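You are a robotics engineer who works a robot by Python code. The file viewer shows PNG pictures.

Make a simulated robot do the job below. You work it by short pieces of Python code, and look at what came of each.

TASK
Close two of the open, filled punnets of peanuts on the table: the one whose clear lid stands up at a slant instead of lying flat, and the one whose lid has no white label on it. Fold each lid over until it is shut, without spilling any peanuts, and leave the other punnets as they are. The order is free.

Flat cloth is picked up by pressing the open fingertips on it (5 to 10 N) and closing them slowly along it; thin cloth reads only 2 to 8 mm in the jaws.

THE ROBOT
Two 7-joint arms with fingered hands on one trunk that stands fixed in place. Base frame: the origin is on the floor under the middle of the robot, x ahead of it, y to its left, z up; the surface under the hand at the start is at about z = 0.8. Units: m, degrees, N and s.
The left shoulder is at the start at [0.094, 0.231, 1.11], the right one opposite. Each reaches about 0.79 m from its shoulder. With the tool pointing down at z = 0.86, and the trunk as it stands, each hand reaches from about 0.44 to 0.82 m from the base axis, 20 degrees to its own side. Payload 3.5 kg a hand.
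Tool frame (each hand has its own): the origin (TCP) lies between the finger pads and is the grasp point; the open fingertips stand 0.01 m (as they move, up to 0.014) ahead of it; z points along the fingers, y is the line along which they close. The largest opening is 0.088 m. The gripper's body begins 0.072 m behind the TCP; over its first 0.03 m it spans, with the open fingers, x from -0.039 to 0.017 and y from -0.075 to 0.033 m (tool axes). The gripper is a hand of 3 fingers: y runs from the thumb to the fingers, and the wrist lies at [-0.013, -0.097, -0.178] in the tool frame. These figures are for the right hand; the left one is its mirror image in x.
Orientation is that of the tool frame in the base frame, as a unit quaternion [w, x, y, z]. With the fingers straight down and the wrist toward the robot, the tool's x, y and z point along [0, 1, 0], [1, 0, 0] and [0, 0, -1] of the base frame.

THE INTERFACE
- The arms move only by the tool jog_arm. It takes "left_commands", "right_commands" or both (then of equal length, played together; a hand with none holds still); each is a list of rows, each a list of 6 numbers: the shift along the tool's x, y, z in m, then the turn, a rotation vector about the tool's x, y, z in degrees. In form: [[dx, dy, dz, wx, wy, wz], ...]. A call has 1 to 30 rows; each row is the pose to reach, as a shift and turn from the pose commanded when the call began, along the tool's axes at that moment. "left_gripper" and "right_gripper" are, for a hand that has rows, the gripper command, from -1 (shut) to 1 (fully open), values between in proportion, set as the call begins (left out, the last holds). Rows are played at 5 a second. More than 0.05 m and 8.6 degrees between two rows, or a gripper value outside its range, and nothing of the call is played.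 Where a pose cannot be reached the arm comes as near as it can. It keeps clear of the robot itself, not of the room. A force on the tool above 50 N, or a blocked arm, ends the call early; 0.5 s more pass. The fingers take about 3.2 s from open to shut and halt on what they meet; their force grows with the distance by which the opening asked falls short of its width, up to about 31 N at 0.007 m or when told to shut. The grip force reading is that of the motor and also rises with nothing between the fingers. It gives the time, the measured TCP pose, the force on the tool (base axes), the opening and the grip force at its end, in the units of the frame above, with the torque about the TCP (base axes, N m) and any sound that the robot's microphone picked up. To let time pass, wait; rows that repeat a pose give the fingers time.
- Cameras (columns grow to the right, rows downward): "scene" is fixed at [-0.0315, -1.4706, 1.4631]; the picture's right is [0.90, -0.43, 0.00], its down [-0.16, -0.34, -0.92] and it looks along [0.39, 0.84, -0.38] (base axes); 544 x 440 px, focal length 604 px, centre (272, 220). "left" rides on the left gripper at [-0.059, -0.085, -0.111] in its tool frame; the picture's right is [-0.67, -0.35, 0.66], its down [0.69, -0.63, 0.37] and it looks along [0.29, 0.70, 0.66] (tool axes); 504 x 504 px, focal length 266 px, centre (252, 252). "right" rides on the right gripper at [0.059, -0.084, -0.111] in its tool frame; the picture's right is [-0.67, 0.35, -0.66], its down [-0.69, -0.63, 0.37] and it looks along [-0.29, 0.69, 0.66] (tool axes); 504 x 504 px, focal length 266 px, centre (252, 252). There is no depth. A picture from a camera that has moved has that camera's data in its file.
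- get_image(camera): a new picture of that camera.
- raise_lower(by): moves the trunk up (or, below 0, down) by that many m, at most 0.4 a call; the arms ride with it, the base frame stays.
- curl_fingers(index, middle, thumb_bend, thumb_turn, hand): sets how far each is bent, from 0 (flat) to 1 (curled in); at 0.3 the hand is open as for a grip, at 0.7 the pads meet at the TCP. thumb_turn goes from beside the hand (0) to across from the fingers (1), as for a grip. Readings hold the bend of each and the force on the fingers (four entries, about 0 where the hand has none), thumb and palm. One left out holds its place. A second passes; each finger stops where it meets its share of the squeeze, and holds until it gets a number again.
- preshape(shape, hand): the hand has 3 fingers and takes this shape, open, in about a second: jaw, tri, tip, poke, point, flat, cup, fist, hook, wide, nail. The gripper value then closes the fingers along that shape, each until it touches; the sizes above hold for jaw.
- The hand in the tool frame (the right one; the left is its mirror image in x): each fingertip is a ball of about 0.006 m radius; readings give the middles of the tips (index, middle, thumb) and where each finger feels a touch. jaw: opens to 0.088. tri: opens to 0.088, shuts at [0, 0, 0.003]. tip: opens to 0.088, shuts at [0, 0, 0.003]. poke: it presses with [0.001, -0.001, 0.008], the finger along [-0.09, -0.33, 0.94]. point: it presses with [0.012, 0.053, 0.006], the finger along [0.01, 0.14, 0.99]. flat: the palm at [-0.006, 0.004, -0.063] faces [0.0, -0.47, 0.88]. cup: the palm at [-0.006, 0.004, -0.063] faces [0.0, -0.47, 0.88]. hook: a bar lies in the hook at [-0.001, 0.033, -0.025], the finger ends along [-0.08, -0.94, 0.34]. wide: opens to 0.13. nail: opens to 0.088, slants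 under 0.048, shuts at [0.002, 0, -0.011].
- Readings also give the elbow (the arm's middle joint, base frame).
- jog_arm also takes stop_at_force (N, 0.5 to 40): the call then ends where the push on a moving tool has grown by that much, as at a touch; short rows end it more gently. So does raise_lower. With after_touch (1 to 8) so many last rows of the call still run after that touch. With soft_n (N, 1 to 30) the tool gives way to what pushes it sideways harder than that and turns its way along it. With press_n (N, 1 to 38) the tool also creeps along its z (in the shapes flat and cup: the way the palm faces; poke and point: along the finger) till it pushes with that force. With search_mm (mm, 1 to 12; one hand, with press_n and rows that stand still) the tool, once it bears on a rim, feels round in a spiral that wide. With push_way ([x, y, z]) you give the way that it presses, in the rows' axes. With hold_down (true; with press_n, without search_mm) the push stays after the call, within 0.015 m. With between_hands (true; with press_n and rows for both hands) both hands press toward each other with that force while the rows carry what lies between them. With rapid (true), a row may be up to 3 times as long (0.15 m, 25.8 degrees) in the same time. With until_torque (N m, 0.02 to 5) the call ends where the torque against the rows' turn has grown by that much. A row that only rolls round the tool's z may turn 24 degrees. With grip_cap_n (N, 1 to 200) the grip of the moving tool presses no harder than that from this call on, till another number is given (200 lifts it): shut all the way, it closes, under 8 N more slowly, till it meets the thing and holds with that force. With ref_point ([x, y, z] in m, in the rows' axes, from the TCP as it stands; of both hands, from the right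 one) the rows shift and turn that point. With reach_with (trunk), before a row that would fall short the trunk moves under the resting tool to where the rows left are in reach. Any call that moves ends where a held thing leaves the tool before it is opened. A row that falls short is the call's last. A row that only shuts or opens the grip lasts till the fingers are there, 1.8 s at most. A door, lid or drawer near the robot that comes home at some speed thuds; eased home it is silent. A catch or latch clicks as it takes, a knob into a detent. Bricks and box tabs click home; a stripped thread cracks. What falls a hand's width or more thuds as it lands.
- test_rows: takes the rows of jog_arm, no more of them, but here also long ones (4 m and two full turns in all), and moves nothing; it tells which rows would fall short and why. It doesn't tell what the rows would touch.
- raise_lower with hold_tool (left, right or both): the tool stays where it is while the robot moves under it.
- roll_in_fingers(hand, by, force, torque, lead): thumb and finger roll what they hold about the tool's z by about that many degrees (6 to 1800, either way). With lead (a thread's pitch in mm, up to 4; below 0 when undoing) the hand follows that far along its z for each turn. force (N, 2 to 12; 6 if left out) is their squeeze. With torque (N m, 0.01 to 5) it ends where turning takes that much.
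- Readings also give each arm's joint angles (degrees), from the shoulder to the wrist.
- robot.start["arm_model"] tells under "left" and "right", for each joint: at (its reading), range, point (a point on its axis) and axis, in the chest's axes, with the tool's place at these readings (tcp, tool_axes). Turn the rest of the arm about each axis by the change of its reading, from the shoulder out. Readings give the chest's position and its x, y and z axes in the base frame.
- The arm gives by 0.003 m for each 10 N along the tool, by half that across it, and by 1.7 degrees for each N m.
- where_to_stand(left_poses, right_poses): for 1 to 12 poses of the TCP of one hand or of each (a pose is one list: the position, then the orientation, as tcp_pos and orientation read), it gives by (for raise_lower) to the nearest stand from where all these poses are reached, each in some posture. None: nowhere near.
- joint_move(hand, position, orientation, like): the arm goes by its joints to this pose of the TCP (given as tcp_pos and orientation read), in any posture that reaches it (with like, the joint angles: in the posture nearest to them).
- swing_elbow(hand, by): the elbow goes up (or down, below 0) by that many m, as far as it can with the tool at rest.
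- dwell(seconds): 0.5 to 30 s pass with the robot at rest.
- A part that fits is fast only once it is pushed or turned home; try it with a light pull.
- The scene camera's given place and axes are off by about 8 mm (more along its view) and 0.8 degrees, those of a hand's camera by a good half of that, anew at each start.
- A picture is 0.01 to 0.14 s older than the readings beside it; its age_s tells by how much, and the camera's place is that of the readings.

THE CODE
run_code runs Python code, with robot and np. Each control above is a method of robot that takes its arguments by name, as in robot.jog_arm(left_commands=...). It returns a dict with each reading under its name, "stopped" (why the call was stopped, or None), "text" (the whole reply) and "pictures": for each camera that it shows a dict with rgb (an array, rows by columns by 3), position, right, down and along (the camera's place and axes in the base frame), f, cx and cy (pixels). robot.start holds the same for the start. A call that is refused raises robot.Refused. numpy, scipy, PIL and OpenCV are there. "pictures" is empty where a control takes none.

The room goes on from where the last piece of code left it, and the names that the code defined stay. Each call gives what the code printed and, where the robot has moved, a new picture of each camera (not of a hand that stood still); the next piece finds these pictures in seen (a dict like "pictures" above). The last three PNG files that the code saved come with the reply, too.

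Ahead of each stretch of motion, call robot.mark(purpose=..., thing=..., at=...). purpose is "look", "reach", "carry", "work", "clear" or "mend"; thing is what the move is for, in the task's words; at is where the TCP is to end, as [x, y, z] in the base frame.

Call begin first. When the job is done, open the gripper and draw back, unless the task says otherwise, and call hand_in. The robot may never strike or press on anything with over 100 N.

Request:
begin()

```text
The code runs in /workdir/runs/start0.
time: 0.0
left_tcp_pos: [0.512, -0.0097, 1.1941]
left_orientation: [0.0, 0.707, 0.708, -0.001]
left_ft_force: [-0.3, -0.6, -0.6]
left_wrist_torque: [0.0, 0.04, 0.01]
left_grip_width: 0.088
left_grasp_force: 0.0
left_shape: jaw
left_bend: [0.3, 0.3, 0.3, 0.97]
left_finger forces: [0.0, 0.0, 0.0, 0.0, 0.1, 0.0]
left_fingertips: [[-0.0056, 0.0483, 0.0021], [0.0092, 0.0496, 0.0028], [0.0002, -0.0489, 0.0011]]
left_joint angles: [130.7, 41.1, -67.2, 85.4, 126.8, -121.7, 114.5]
left_elbow: [0.3436, 0.265, 1.2783]
right_tcp_pos: [0.333, -0.4528, 1.0978]
right_orientation: [-0.001, 0.706, 0.708, -0.001]
right_ft_force: [-1.3, -0.5, 0.3]
right_wrist_torque: [-0.01, -0.01, 0.04]
right_grip_width: 0.0878
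right_grasp_force: 0.0
right_shape: jaw
right_bend: [0.3, 0.3, 0.3, 0.97]
right_finger forces: [0.0, 0.0, 0.1, 0.0, 0.0, 0.0]
right_fingertips: [[0.0055, 0.0495, 0.0014], [-0.0089, 0.0504, 0.0029], [0.0, -0.05, 0.0012]]
right_joint angles: [-42.8, 83.4, 90.6, 121.3, 133.4, -103.7, 52.4]
right_elbow: [0.0012, -0.5356, 1.1227]
trunk travel left (down, up): [-0.17, 0.284]
chest position: [0.0368, -0.0011, 1.0903]
chest axes: [[0.9768, 0.0005, -0.2142], [-0.0002, 1.0, 0.0016], [0.2142, -0.0016, 0.9768]]
at 0 s; pictures: scene, right, left
```

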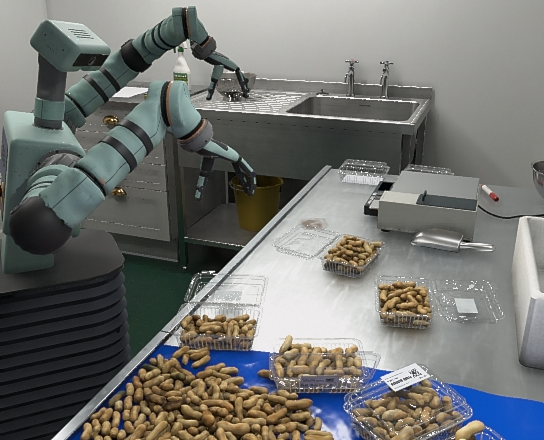

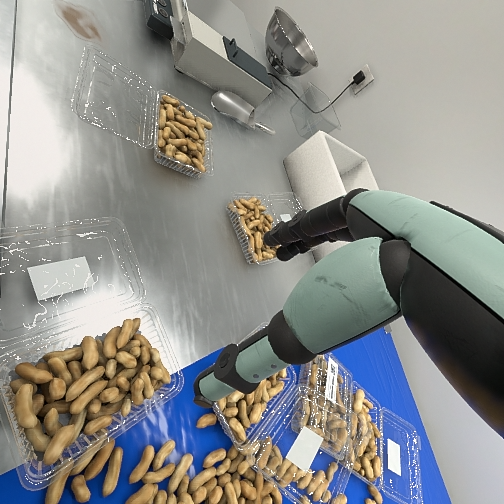

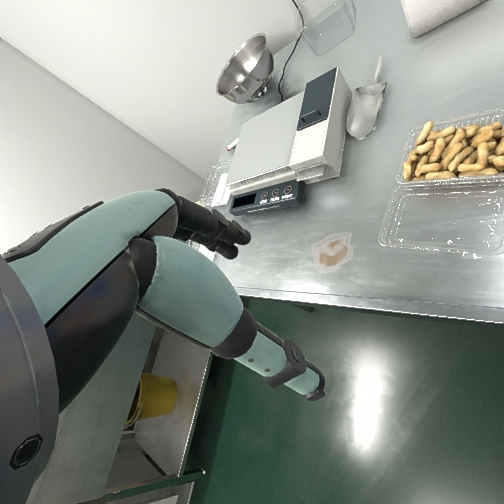

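```python
from PIL import Image
import cv2
print(robot.start.keys())
P=robot.start['pictures']
for k,v in P.items():
    print(k,{a:(b if a!='rgb' else b.shape) for a,b in v.items()})
    Image.fromarray(v['rgb']).resize((v['rgb'].shape[1]*3,v['rgb'].shape[0]*3),Image.LANCZOS).save(f'{k}0.png')
print(robot.start['arm_model'])
```

```text
dict_keys(['stopped', 'text', 'time', 'left_tcp_pos', 'left_orientation', 'left_ft_force', 'left_wrist_torque', 'left_grip_width', 'left_grasp_force', 'left_shape', 'left_bend', 'left_finger forces', 'left_fingertips', 'left_joint angles', 'left_elbow', 'right_tcp_pos', 'right_orientation', 'right_ft_force', 'right_wrist_torque', 'right_grip_width', 'right_grasp_force', 'right_shape', 'right_bend', 'right_finger forces', 'right_fingertips', 'right_joint angles', 'right_elbow', 'trunk travel left (down, up)', 'chest position', 'chest axes', 'pictures', 'arm_model'])
scene {'position': array([-0.0315, -1.4706,  1.4631]), 'right': array([ 0.9048, -0.4258,  0.    ]), 'down': array([-0.1621, -0.3444, -0.9247]), 'along': array([ 0.3937,  0.8367, -0.3806]), 'f': 604.4, 'cx': 272.0, 'cy': 220.0, 'age_s': 0.026, 'rgb': (440, 544, 3)}
right {'position': array([ 0.2472, -0.3921,  1.2078]), 'right': array([ 0.3514, -0.6687,  0.6552]), 'down': array([-0.6298, -0.6867, -0.3631]), 'along': array([ 0.6927, -0.2851, -0.6624]), 'f': 266.3, 'cx': 252.0, 'cy': 252.0, 'age_s': 0.044, 'rgb': (504, 504, 3)}
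left {'position': array([ 0.4263, -0.0691,  1.3043]), 'right': array([-0.3493, -0.6692, -0.6558]), 'down': array([-0.6317,  0.6852, -0.3626]), 'along': array([ 0.692 ,  0.2877, -0.6621]), 'f': 266.3, 'cx': 252.0, 'cy': 252.0, 'age_s': 0.043, 'rgb': (504, 504, 3)}
{'left': {'at': [130.75, 41.08, -67.18, 85.43, 126.81, -121.65, 114.47], 'range': [[-66.0, 170.0], [-23.0, 147.0], [-147.0, 147.0], [2.0, 144.0], [-164.0, 164.0], [-164.0, 164.0], [-172.0, 172.0]], 'point': [[0.0369, 0.1748, 0.0004], [0.052, 0.2325, 0.0318], [0.1144, 0.2516, 0.0943], [0.2608, 0.2683, 0.2477], [0.2883, 0.1903, 0.2963], [0.3045, 0.0069, 0.3586], [0.3463, 0.0068, 0.3228]], 'axis': [[0.0005, -0.9558, -0.294], [-0.6547, -0.2225, 0.7224], [-0.6909, -0.2114, -0.6913], [0.7224, -0.1641, -0.6718], [-0.0835, 0.9436, -0.3203], [-0.8925, 0.3578, -0.2747], [-0.7599, 0.0015, 0.65]], 'slides': [False, False, False, False, False, False, False], 'tcp': [0.4375, -0.0062, 0.2058], 'tool_axes': [[-0.0003, 1.0, -0.0026], [0.9765, 0.0008, 0.2157], [0.2157, -0.0025, -0.9765]]}, 'right': {'at': [-42.81, 83.38, 90.64, 121.34, 133.4, -103.67, 52.41], 'range': [[-66.0, 170.0], [-23.0, 147.0], [-147.0, 147.0], [2.0, 144.0], [-164.0, 164.0], [-164.0, 164.0], [-172.0, 172.0]], 'point': [[0.0368, -0.1712, 0.001], [0.0232, -0.237, 0.0061], [-0.0016, -0.3239, 0.0051], [-0.0418, -0.5319, 0.0248], [0.0214, -0.527, 0.0968], [0.1507, -0.4603, 0.2258], [0.1925, -0.4604, 0.19]], 'axis': [[-0.0011, -0.9549, 0.2971], [-0.7352, 0.2021, 0.647], [-0.2746, -0.9615, -0.0117], [-0.7422, 0.2042, 0.6383], [0.665, 0.3429, 0.6635], [0.8267, -0.5269, 0.1976], [0.7595, -0.0016, -0.6505]], 'slides': [False, False, False, False, False, False, False], 'tcp': [0.2836, -0.4481, 0.0729], 'tool_axes': [[-0.0008, 1.0, -0.0034], [0.9766, 0.0015, 0.215], [0.215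, -0.0031, -0.9766]]}}
at 0 s; pictures: scene0.png, right0.png, left0.png
```

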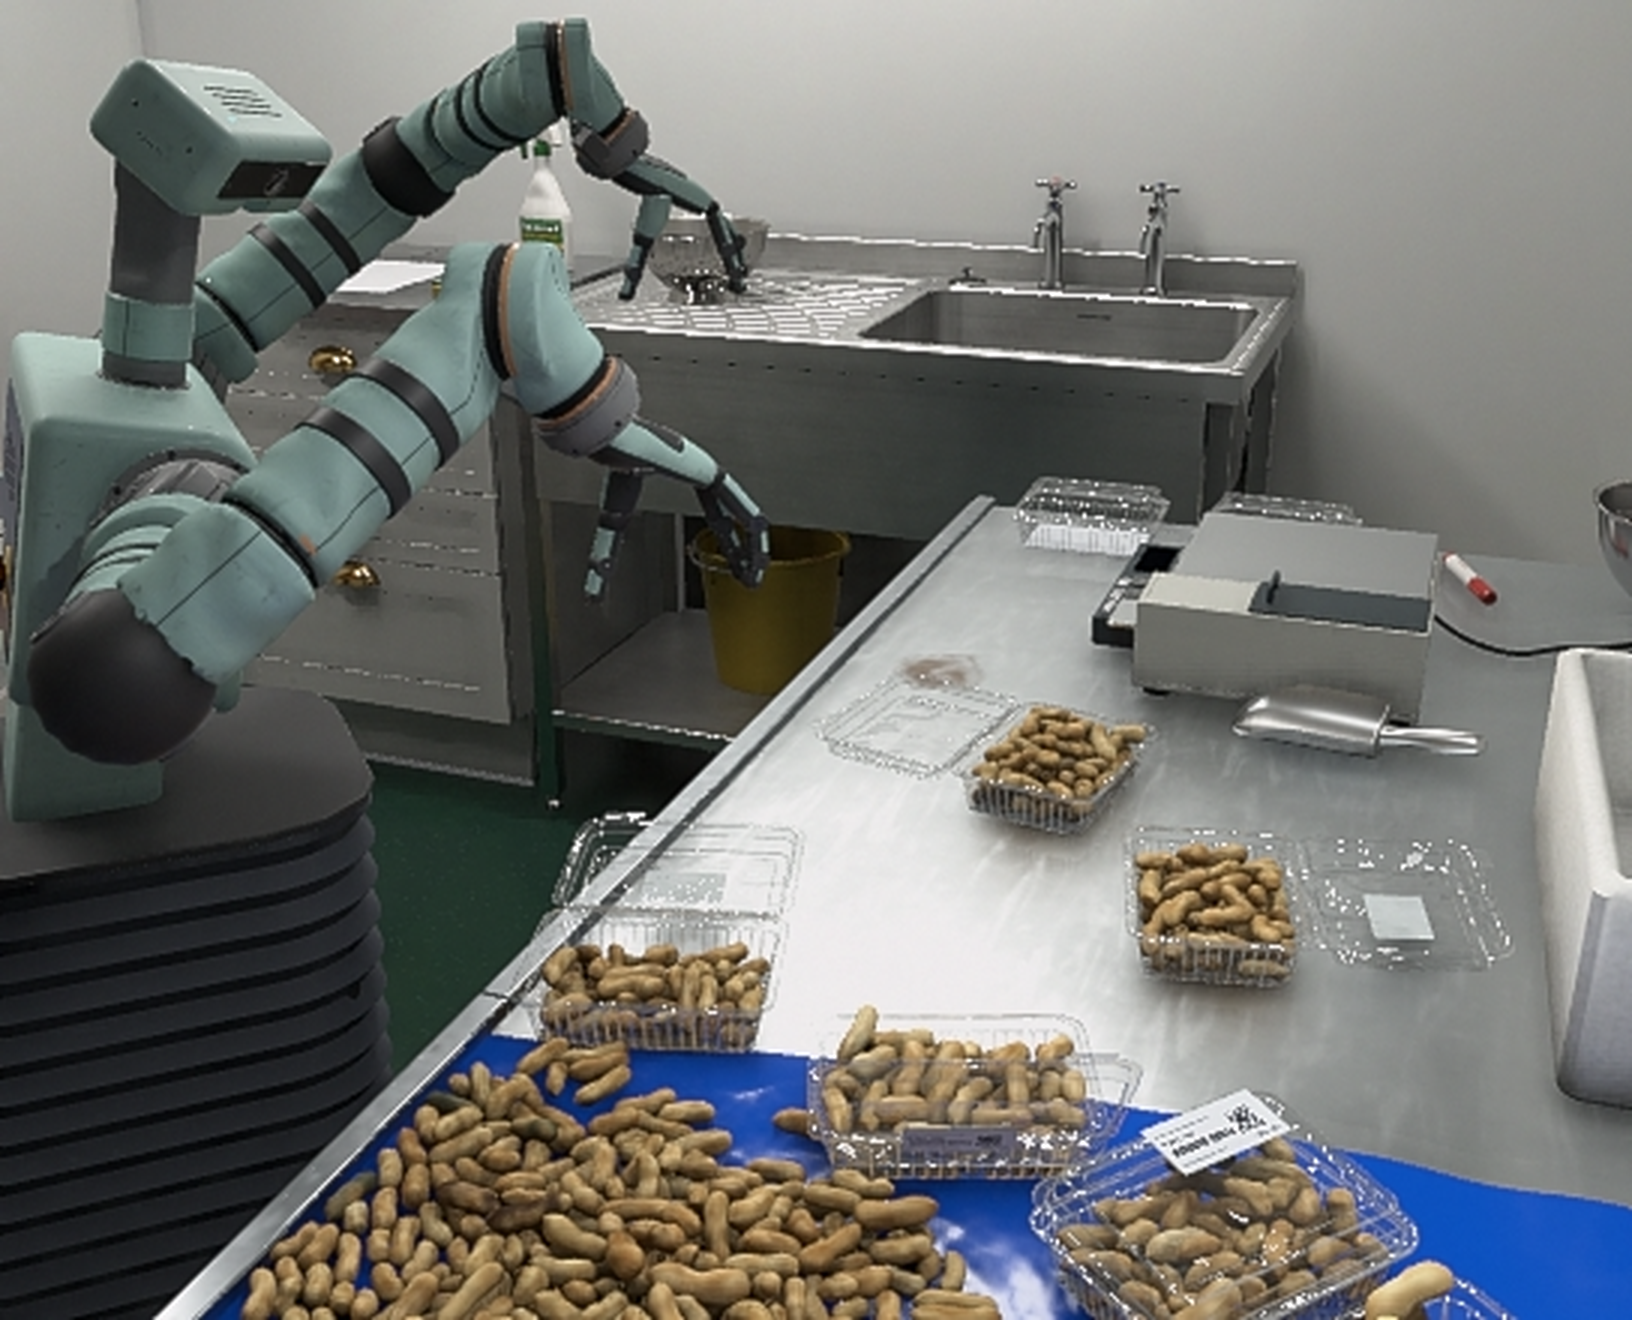

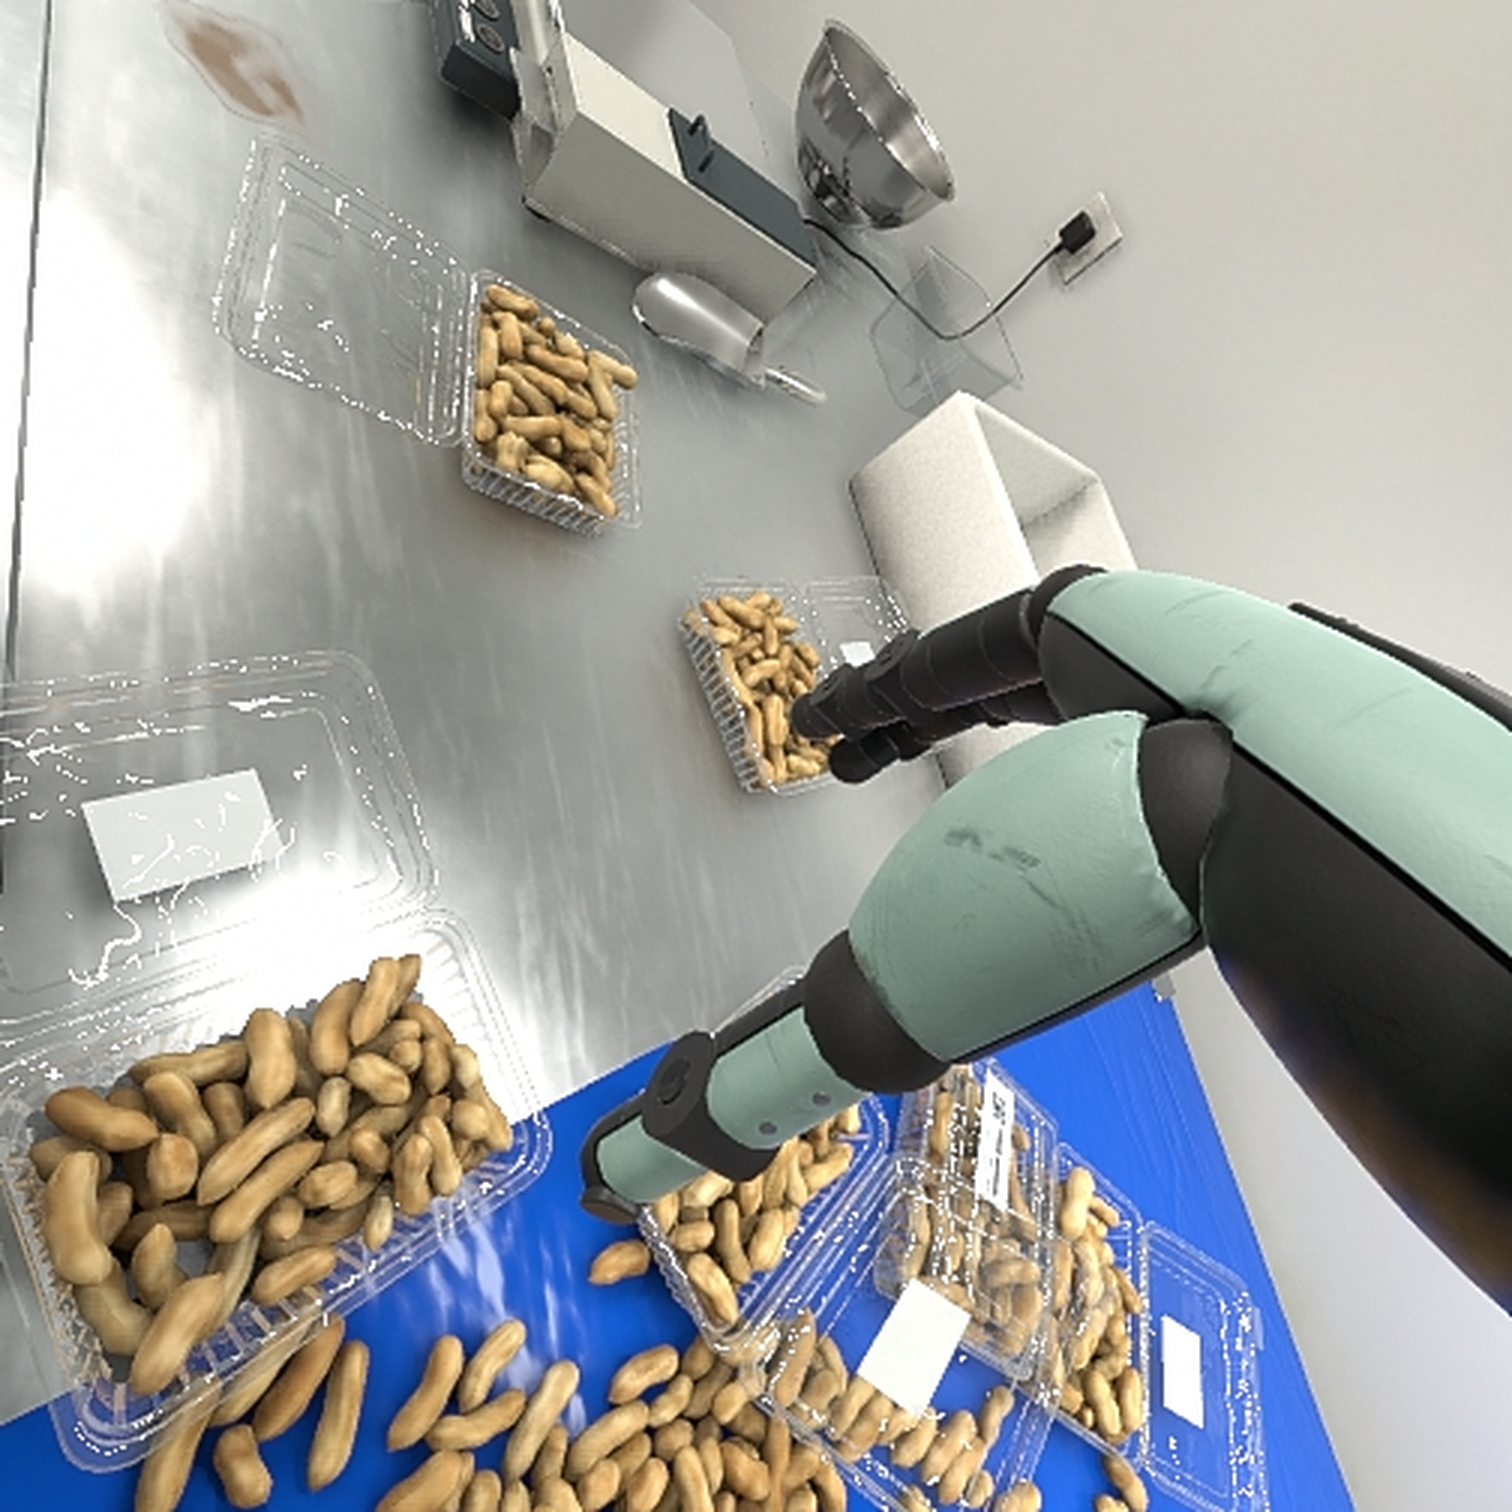

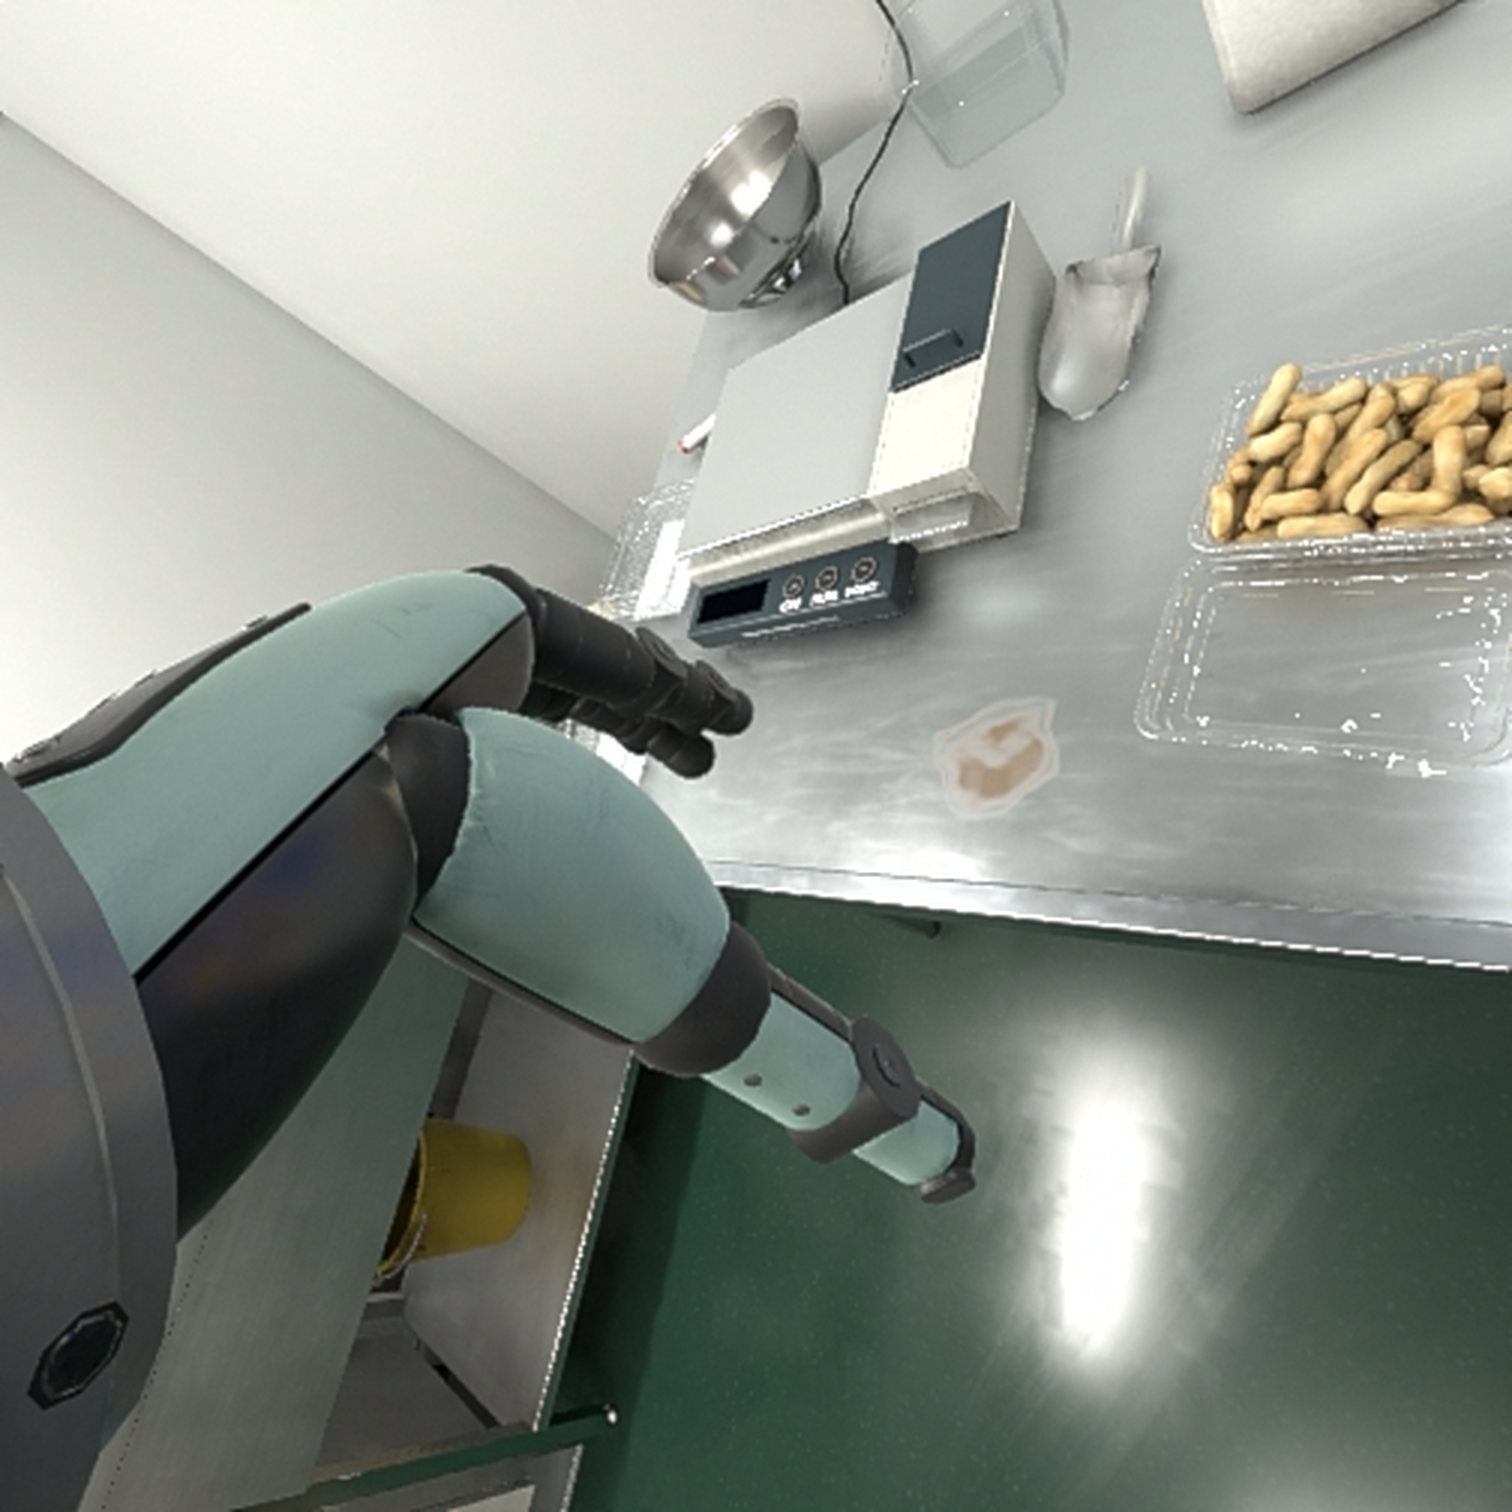

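```python
from PIL import ImageDraw
from scipy.spatial.transform import Rotation as R
np.set_printoptions(precision=4,suppress=True)
def ray(c,u,v):
    d=c['along']+c['right']*(u-c['cx'])/c['f']+c['down']*(v-c['cy'])/c['f']
    return np.array(c['position']),d/np.linalg.norm(d)
def onz(c,u,v,z):
    o,d=ray(c,u,v); return o+d*(z-o[2])/d[2]
def proj(c,p):
    q=np.array(p)-c['position']
    z=q@c['along']
    return np.stack([c['cx']+c['f']*(q@c['right'])/z,c['cy']+c['f']*(q@c['down'])/z],-1)
def tri(*obs):
    A=np.zeros((3,3));b=np.zeros(3);rs=[]
    for c,u,v in obs:
        o,d=ray(c,u,v);M=np.eye(3)-np.outer(d,d);A+=M;b+=M@o;rs.append((o,M))
    p=np.linalg.solve(A,b)
    return p,[round(float(np.linalg.norm(M@(p-o))),4) for o,M in rs]
def crop(c,box,s,name,lines=None,pts=None,grid=10):
    im=Image.fromarray(c['rgb']).crop(box).resize(((box[2]-box[0])*s,(box[3]-box[1])*s),Image.BICUBIC)
    d=ImageDraw.Draw(im)
    if grid:
        for u in range((box[0]//grid+1)*grid,box[2],grid):
            d.line([((u-box[0])*s,0),((u-box[0])*s,8)],fill='red');d.text(((u-box[0])*s-8,10),str(u),fill='red')
        for v in range((box[1]//grid+1)*grid,box[3],grid):
            d.line([(0,(v-box[1])*s),(8,(v-box[1])*s)],fill='red');d.text((10,(v-box[1])*s-5),str(v),fill='red')
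    for L,col in (lines or []):
        uv=(proj(c,np.array(L))-box[:2])*s
        d.line([tuple(x) for x in uv],fill=col,width=1)
    for p,col in (pts or []):
        u,v=(proj(c,np.array(p))-box[:2])*s
        d.ellipse([u-3,v-3,u+3,v+3],outline=col)
    im.save(name)
S0,R0,L0=P['scene'],P['right'],P['left']
crop(S0,(250,320,400,420),10,'a.png')
crop(R0,(190,310,440,504),6,'b.png')
crop(S0,(260,210,400,290),10,'c.png')
```

```text
at 0 s; pictures: a.png, b.png, c.png
```

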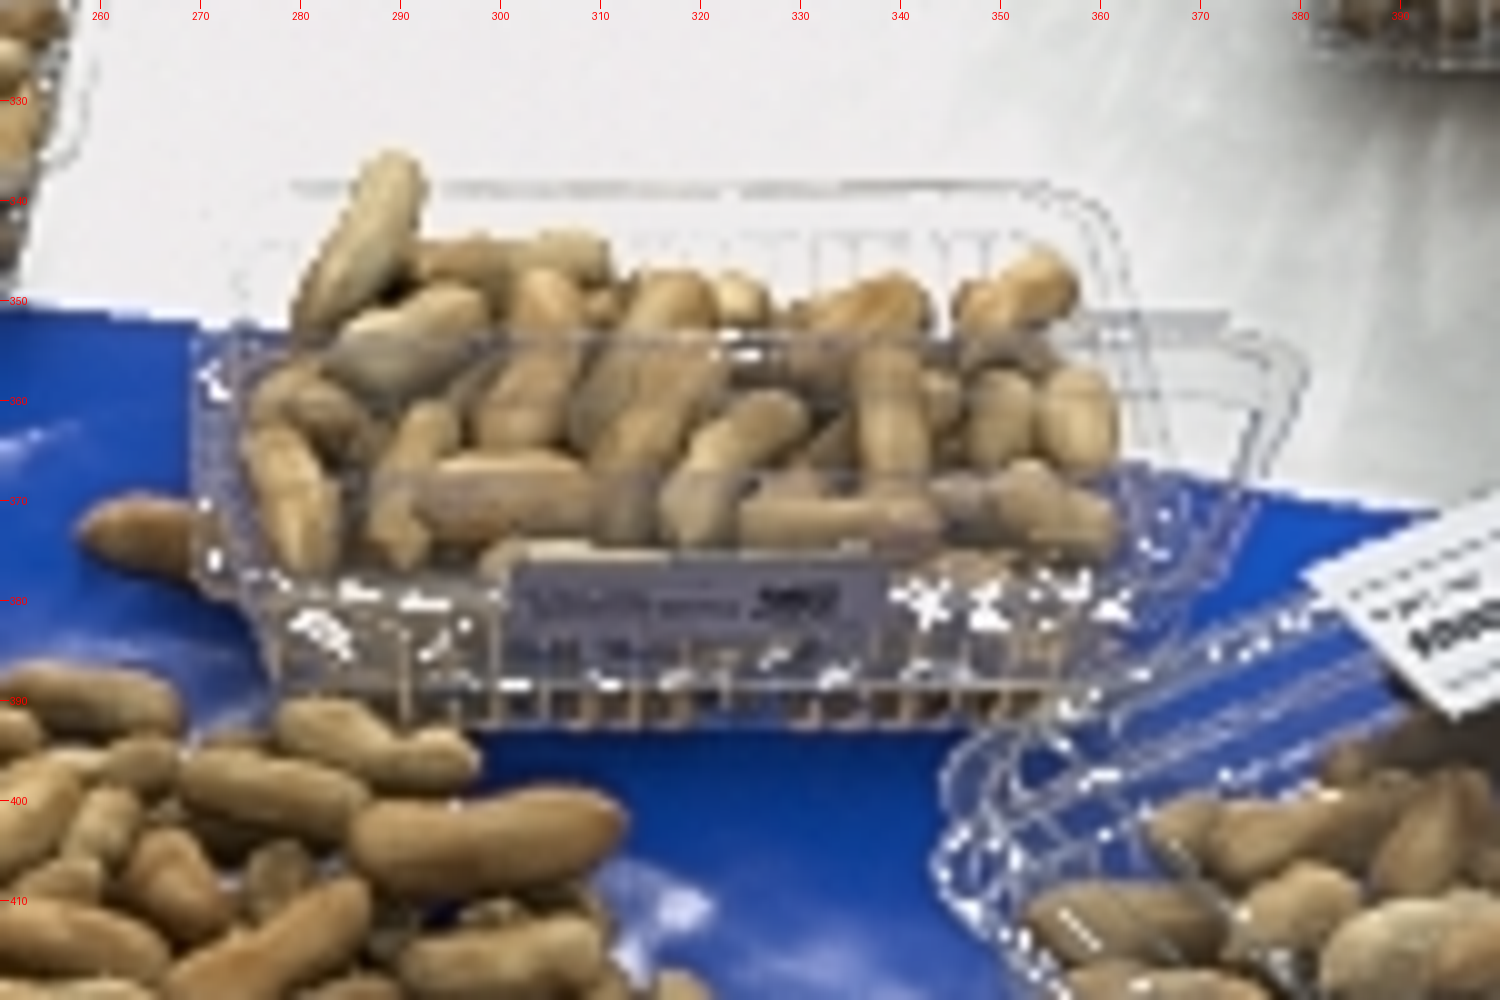

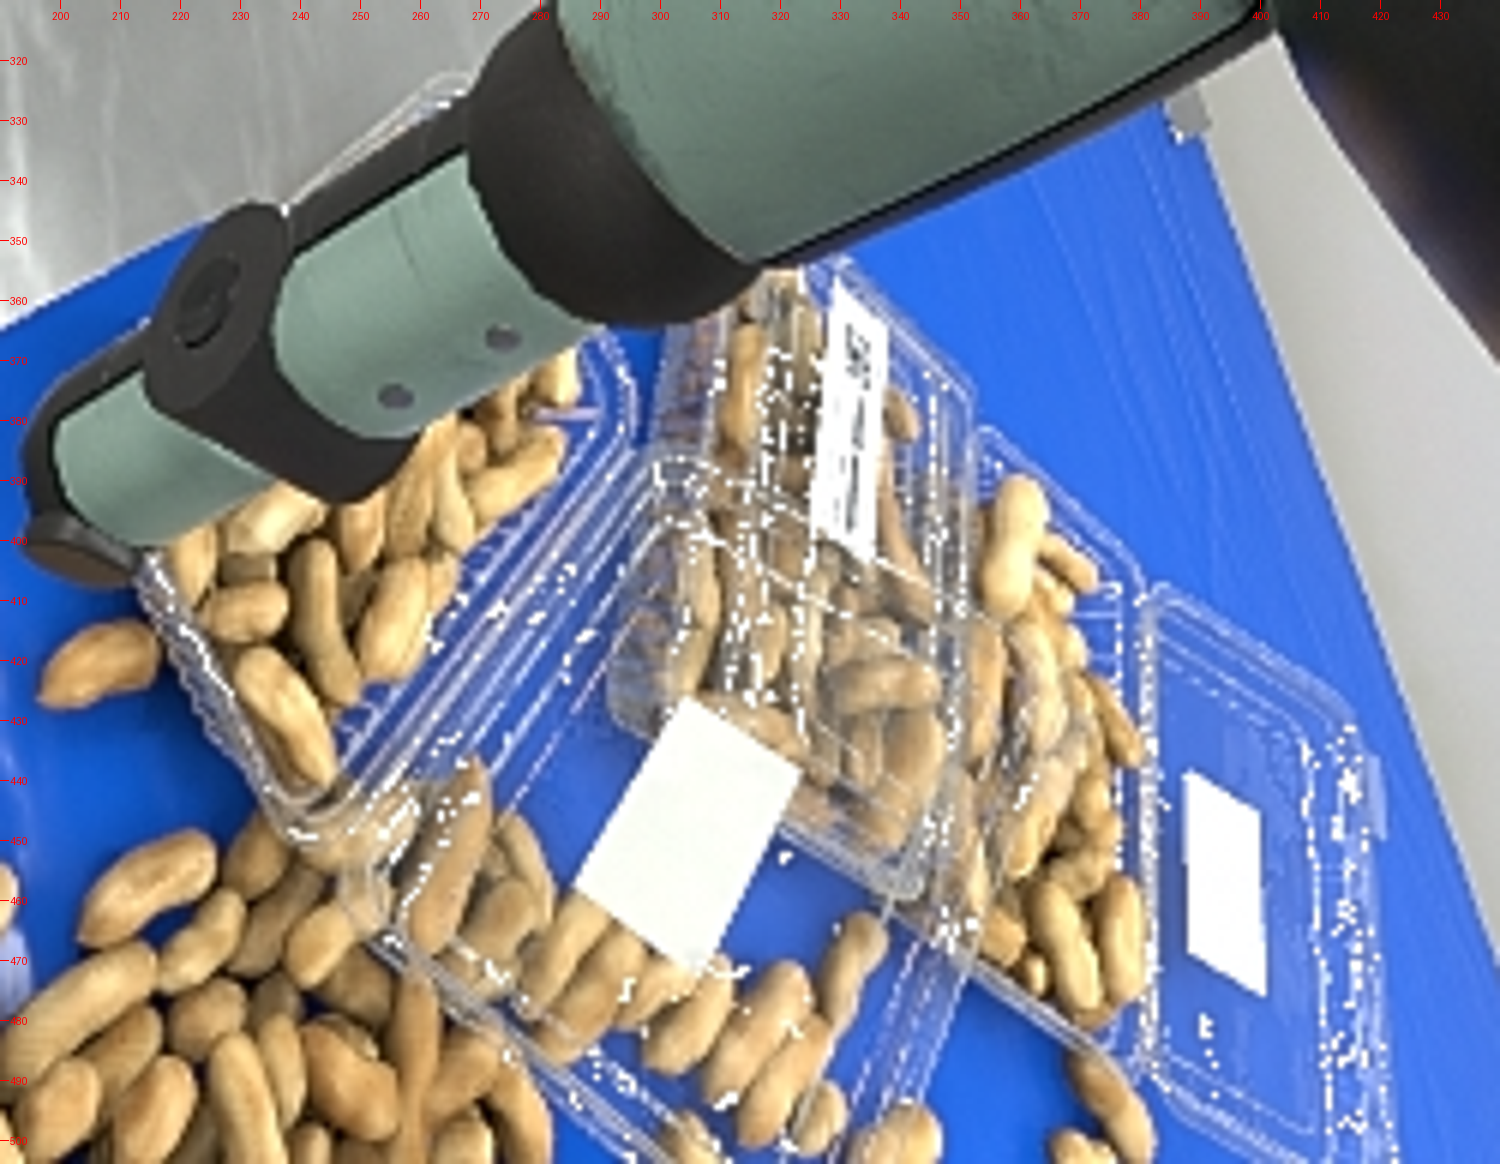

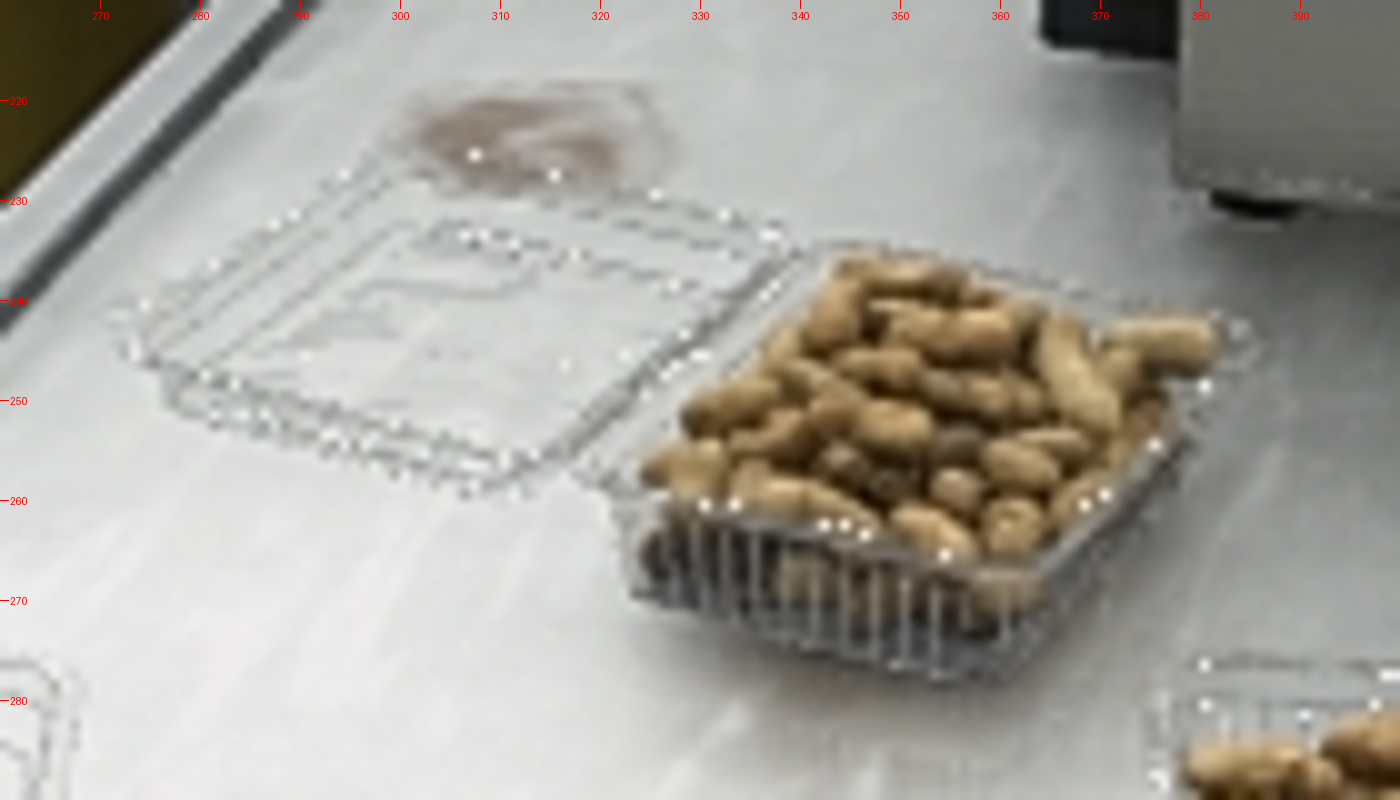

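```python
crop(R0,(60,0,230,190),7,'a.png')
crop(L0,(300,90,504,280),7,'b.png')
# label corners of D
print('label D')
for s,r in [((301,376),(306,473)),((339,375.5),(323.5,438)),((337,387.5),(304,426)),((301,388),(286,457))]:
    print(tri((S0,*s),(R0,*r)))
print('stain',tri((S0,312,224),(R0,80,22),(L0,333,253)))
print('peanut tip A',tri((S0,381,244),(R0,211,126),(L0,430,123)))
print('loose nut',tri((S0,258,373),(R0,197,426)))
crop(R0,(0,200,200,504),5,'c.png')
```

```text
label D
(array([ 0.3422, -0.784 ,  0.8788]), [0.0006, 0.0006])
(array([ 0.3982, -0.8085,  0.8799]), [0.0026, 0.0026])
(array([ 0.4063, -0.7945,  0.8459]), [0.0045, 0.0045])
(array([ 0.3516, -0.771 ,  0.8447]), [0.0025, 0.0025])
stain (array([ 0.7852, -0.0093,  0.7788]), [0.015, 0.0207, 0.0075])
peanut tip A (array([ 0.8201, -0.3145,  0.8311]), [0.013, 0.0165, 0.0066])
loose nut (array([ 0.3328, -0.6348,  0.7865]), [0.0007, 0.0007])
at 0 s; pictures: a.png, b.png, c.png
```

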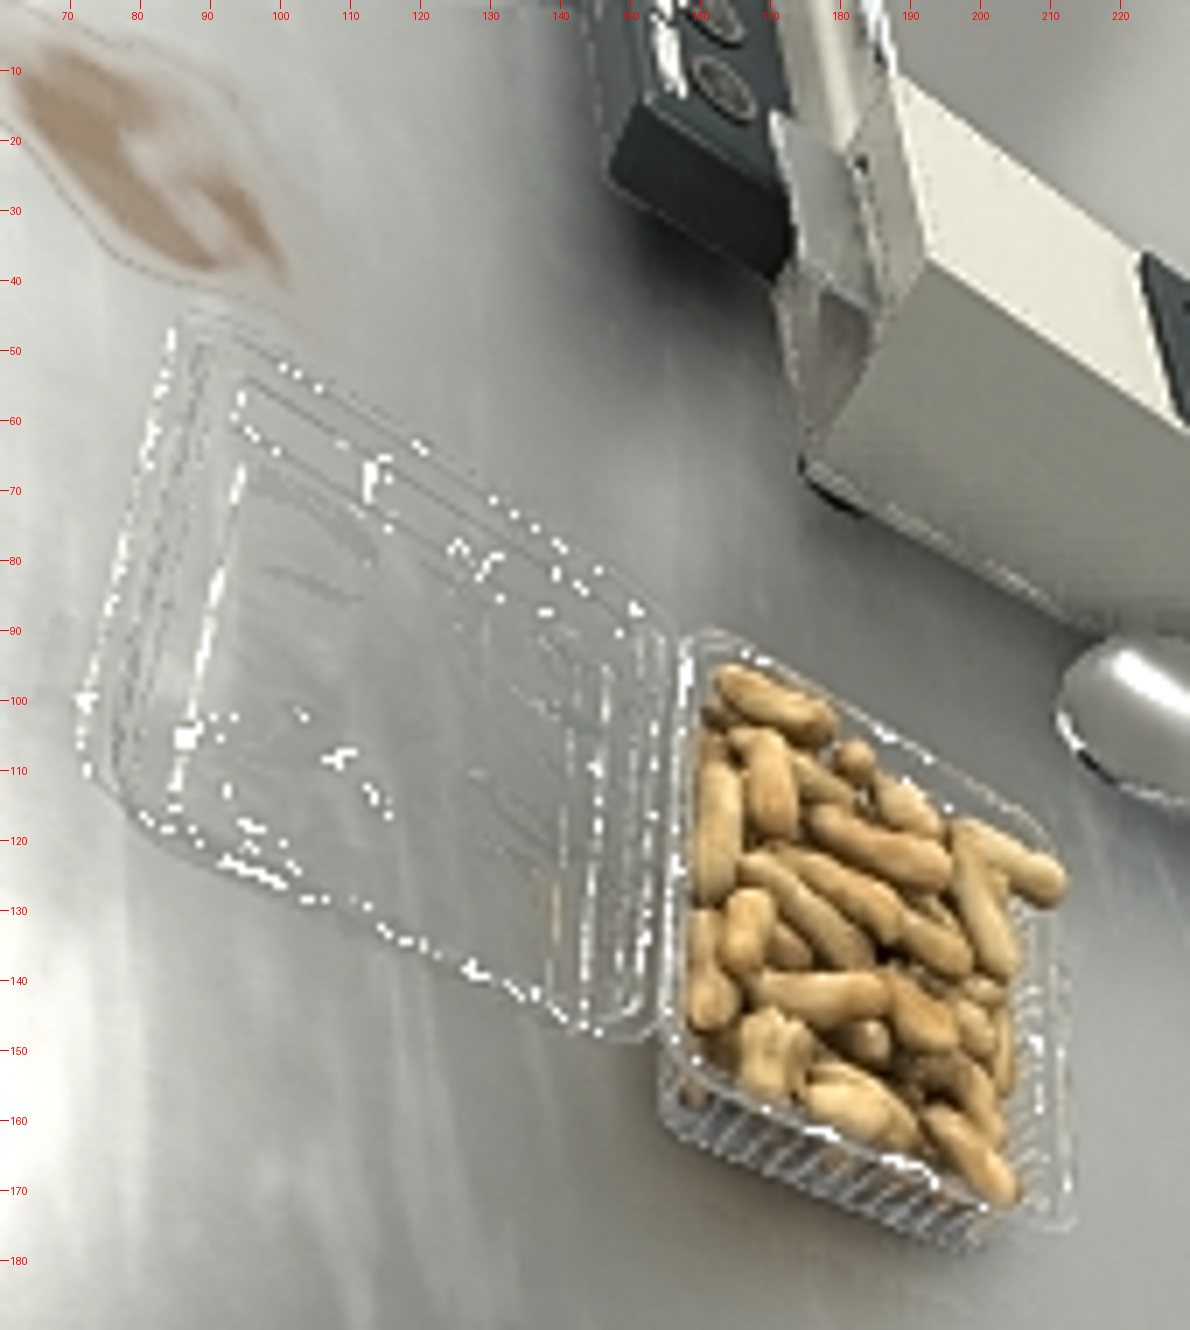

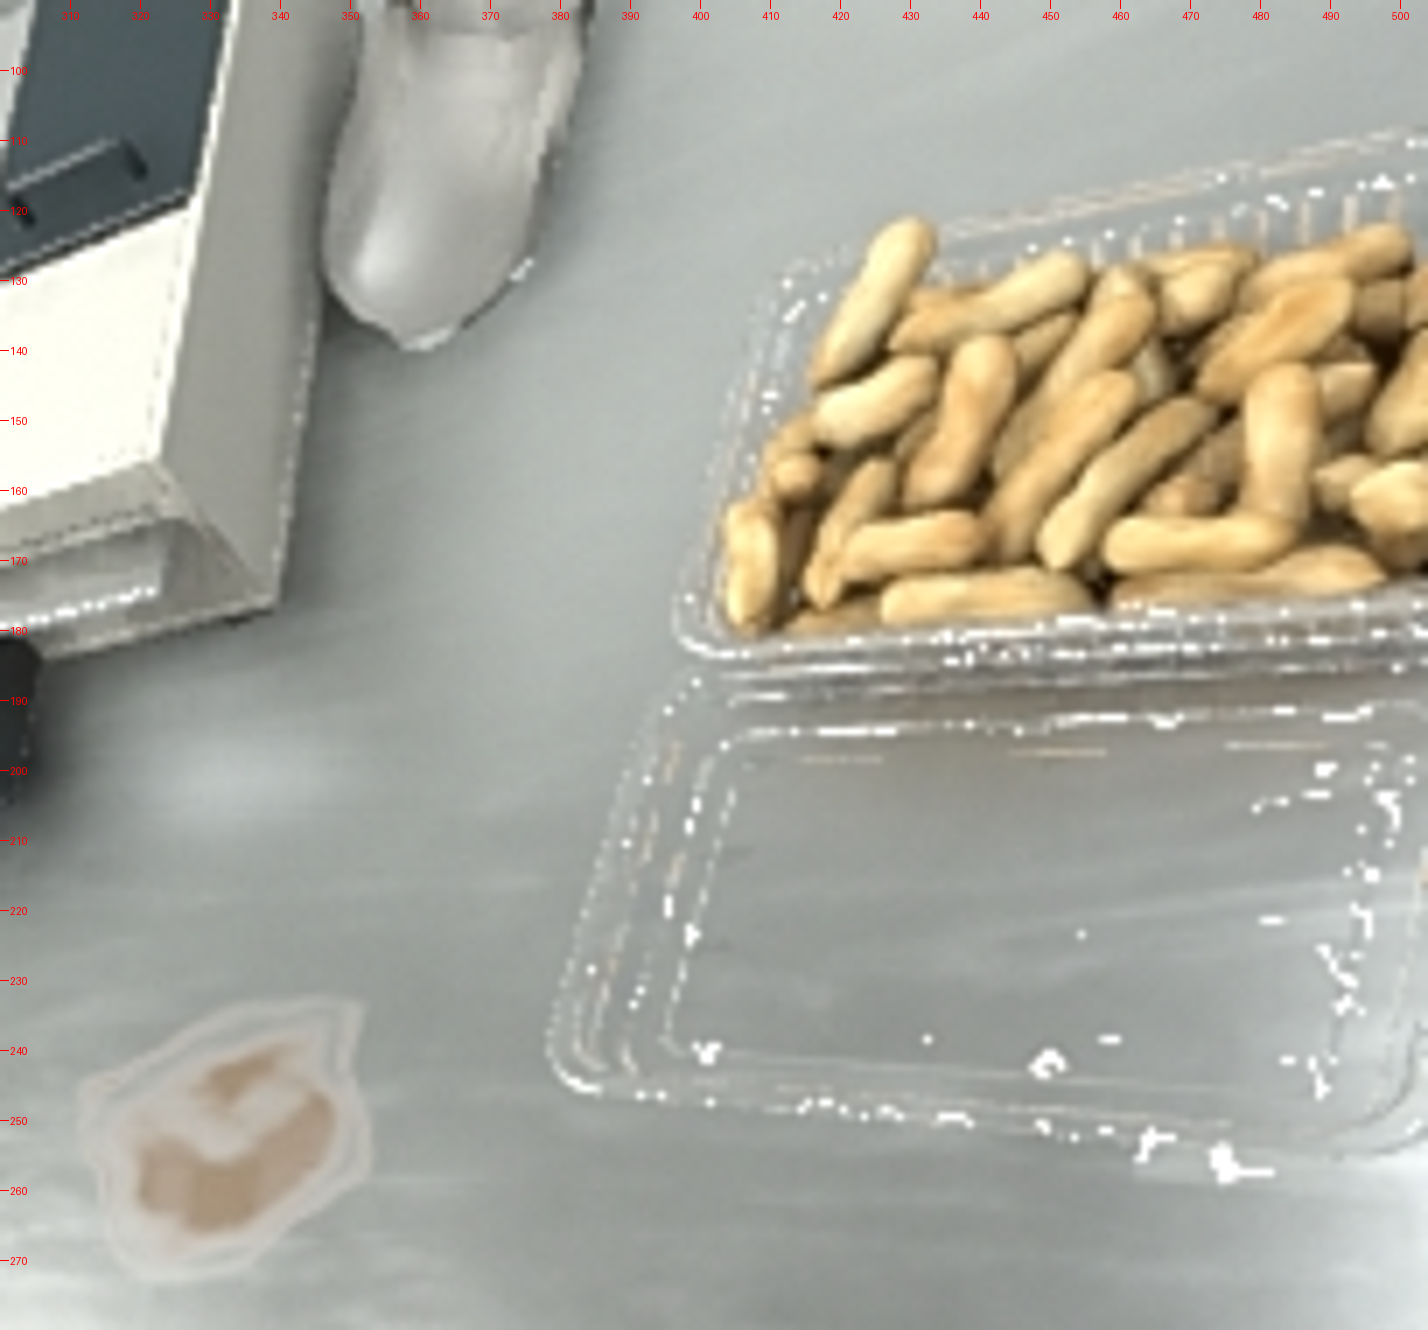

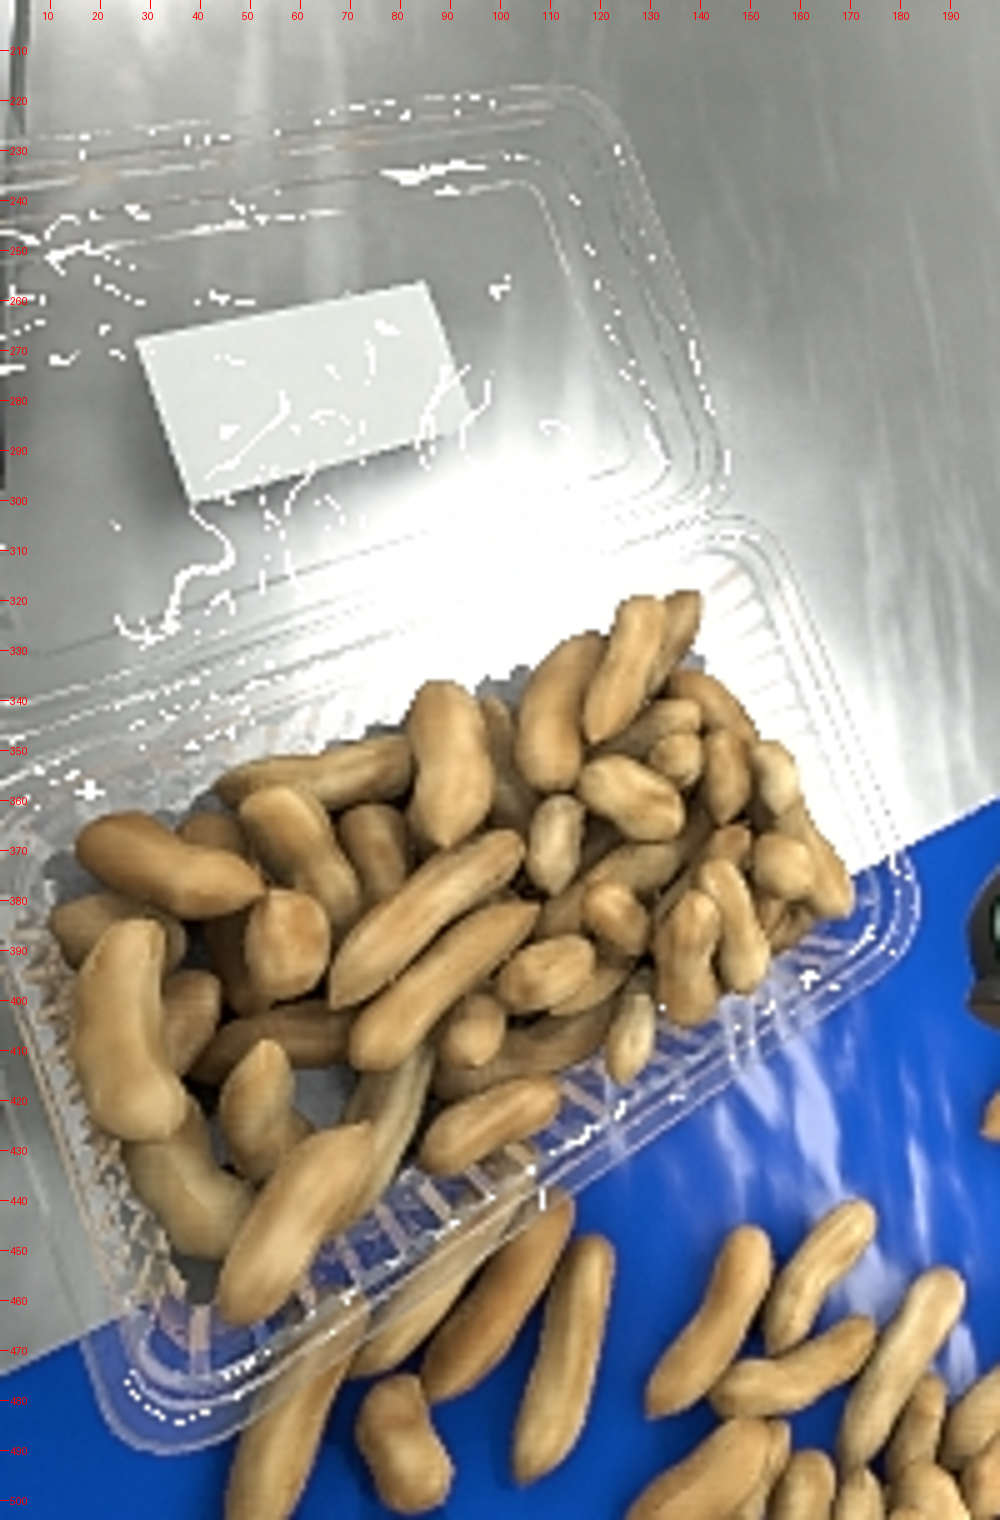

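```python
crop(S0,(350,150,544,270),8,'a.png')
crop(R0,(140,0,390,200),6,'b.png')
crop(L0,(210,0,450,230),6,'c.png')
```

```text
at 0 s; pictures: a.png, b.png, c.png
```

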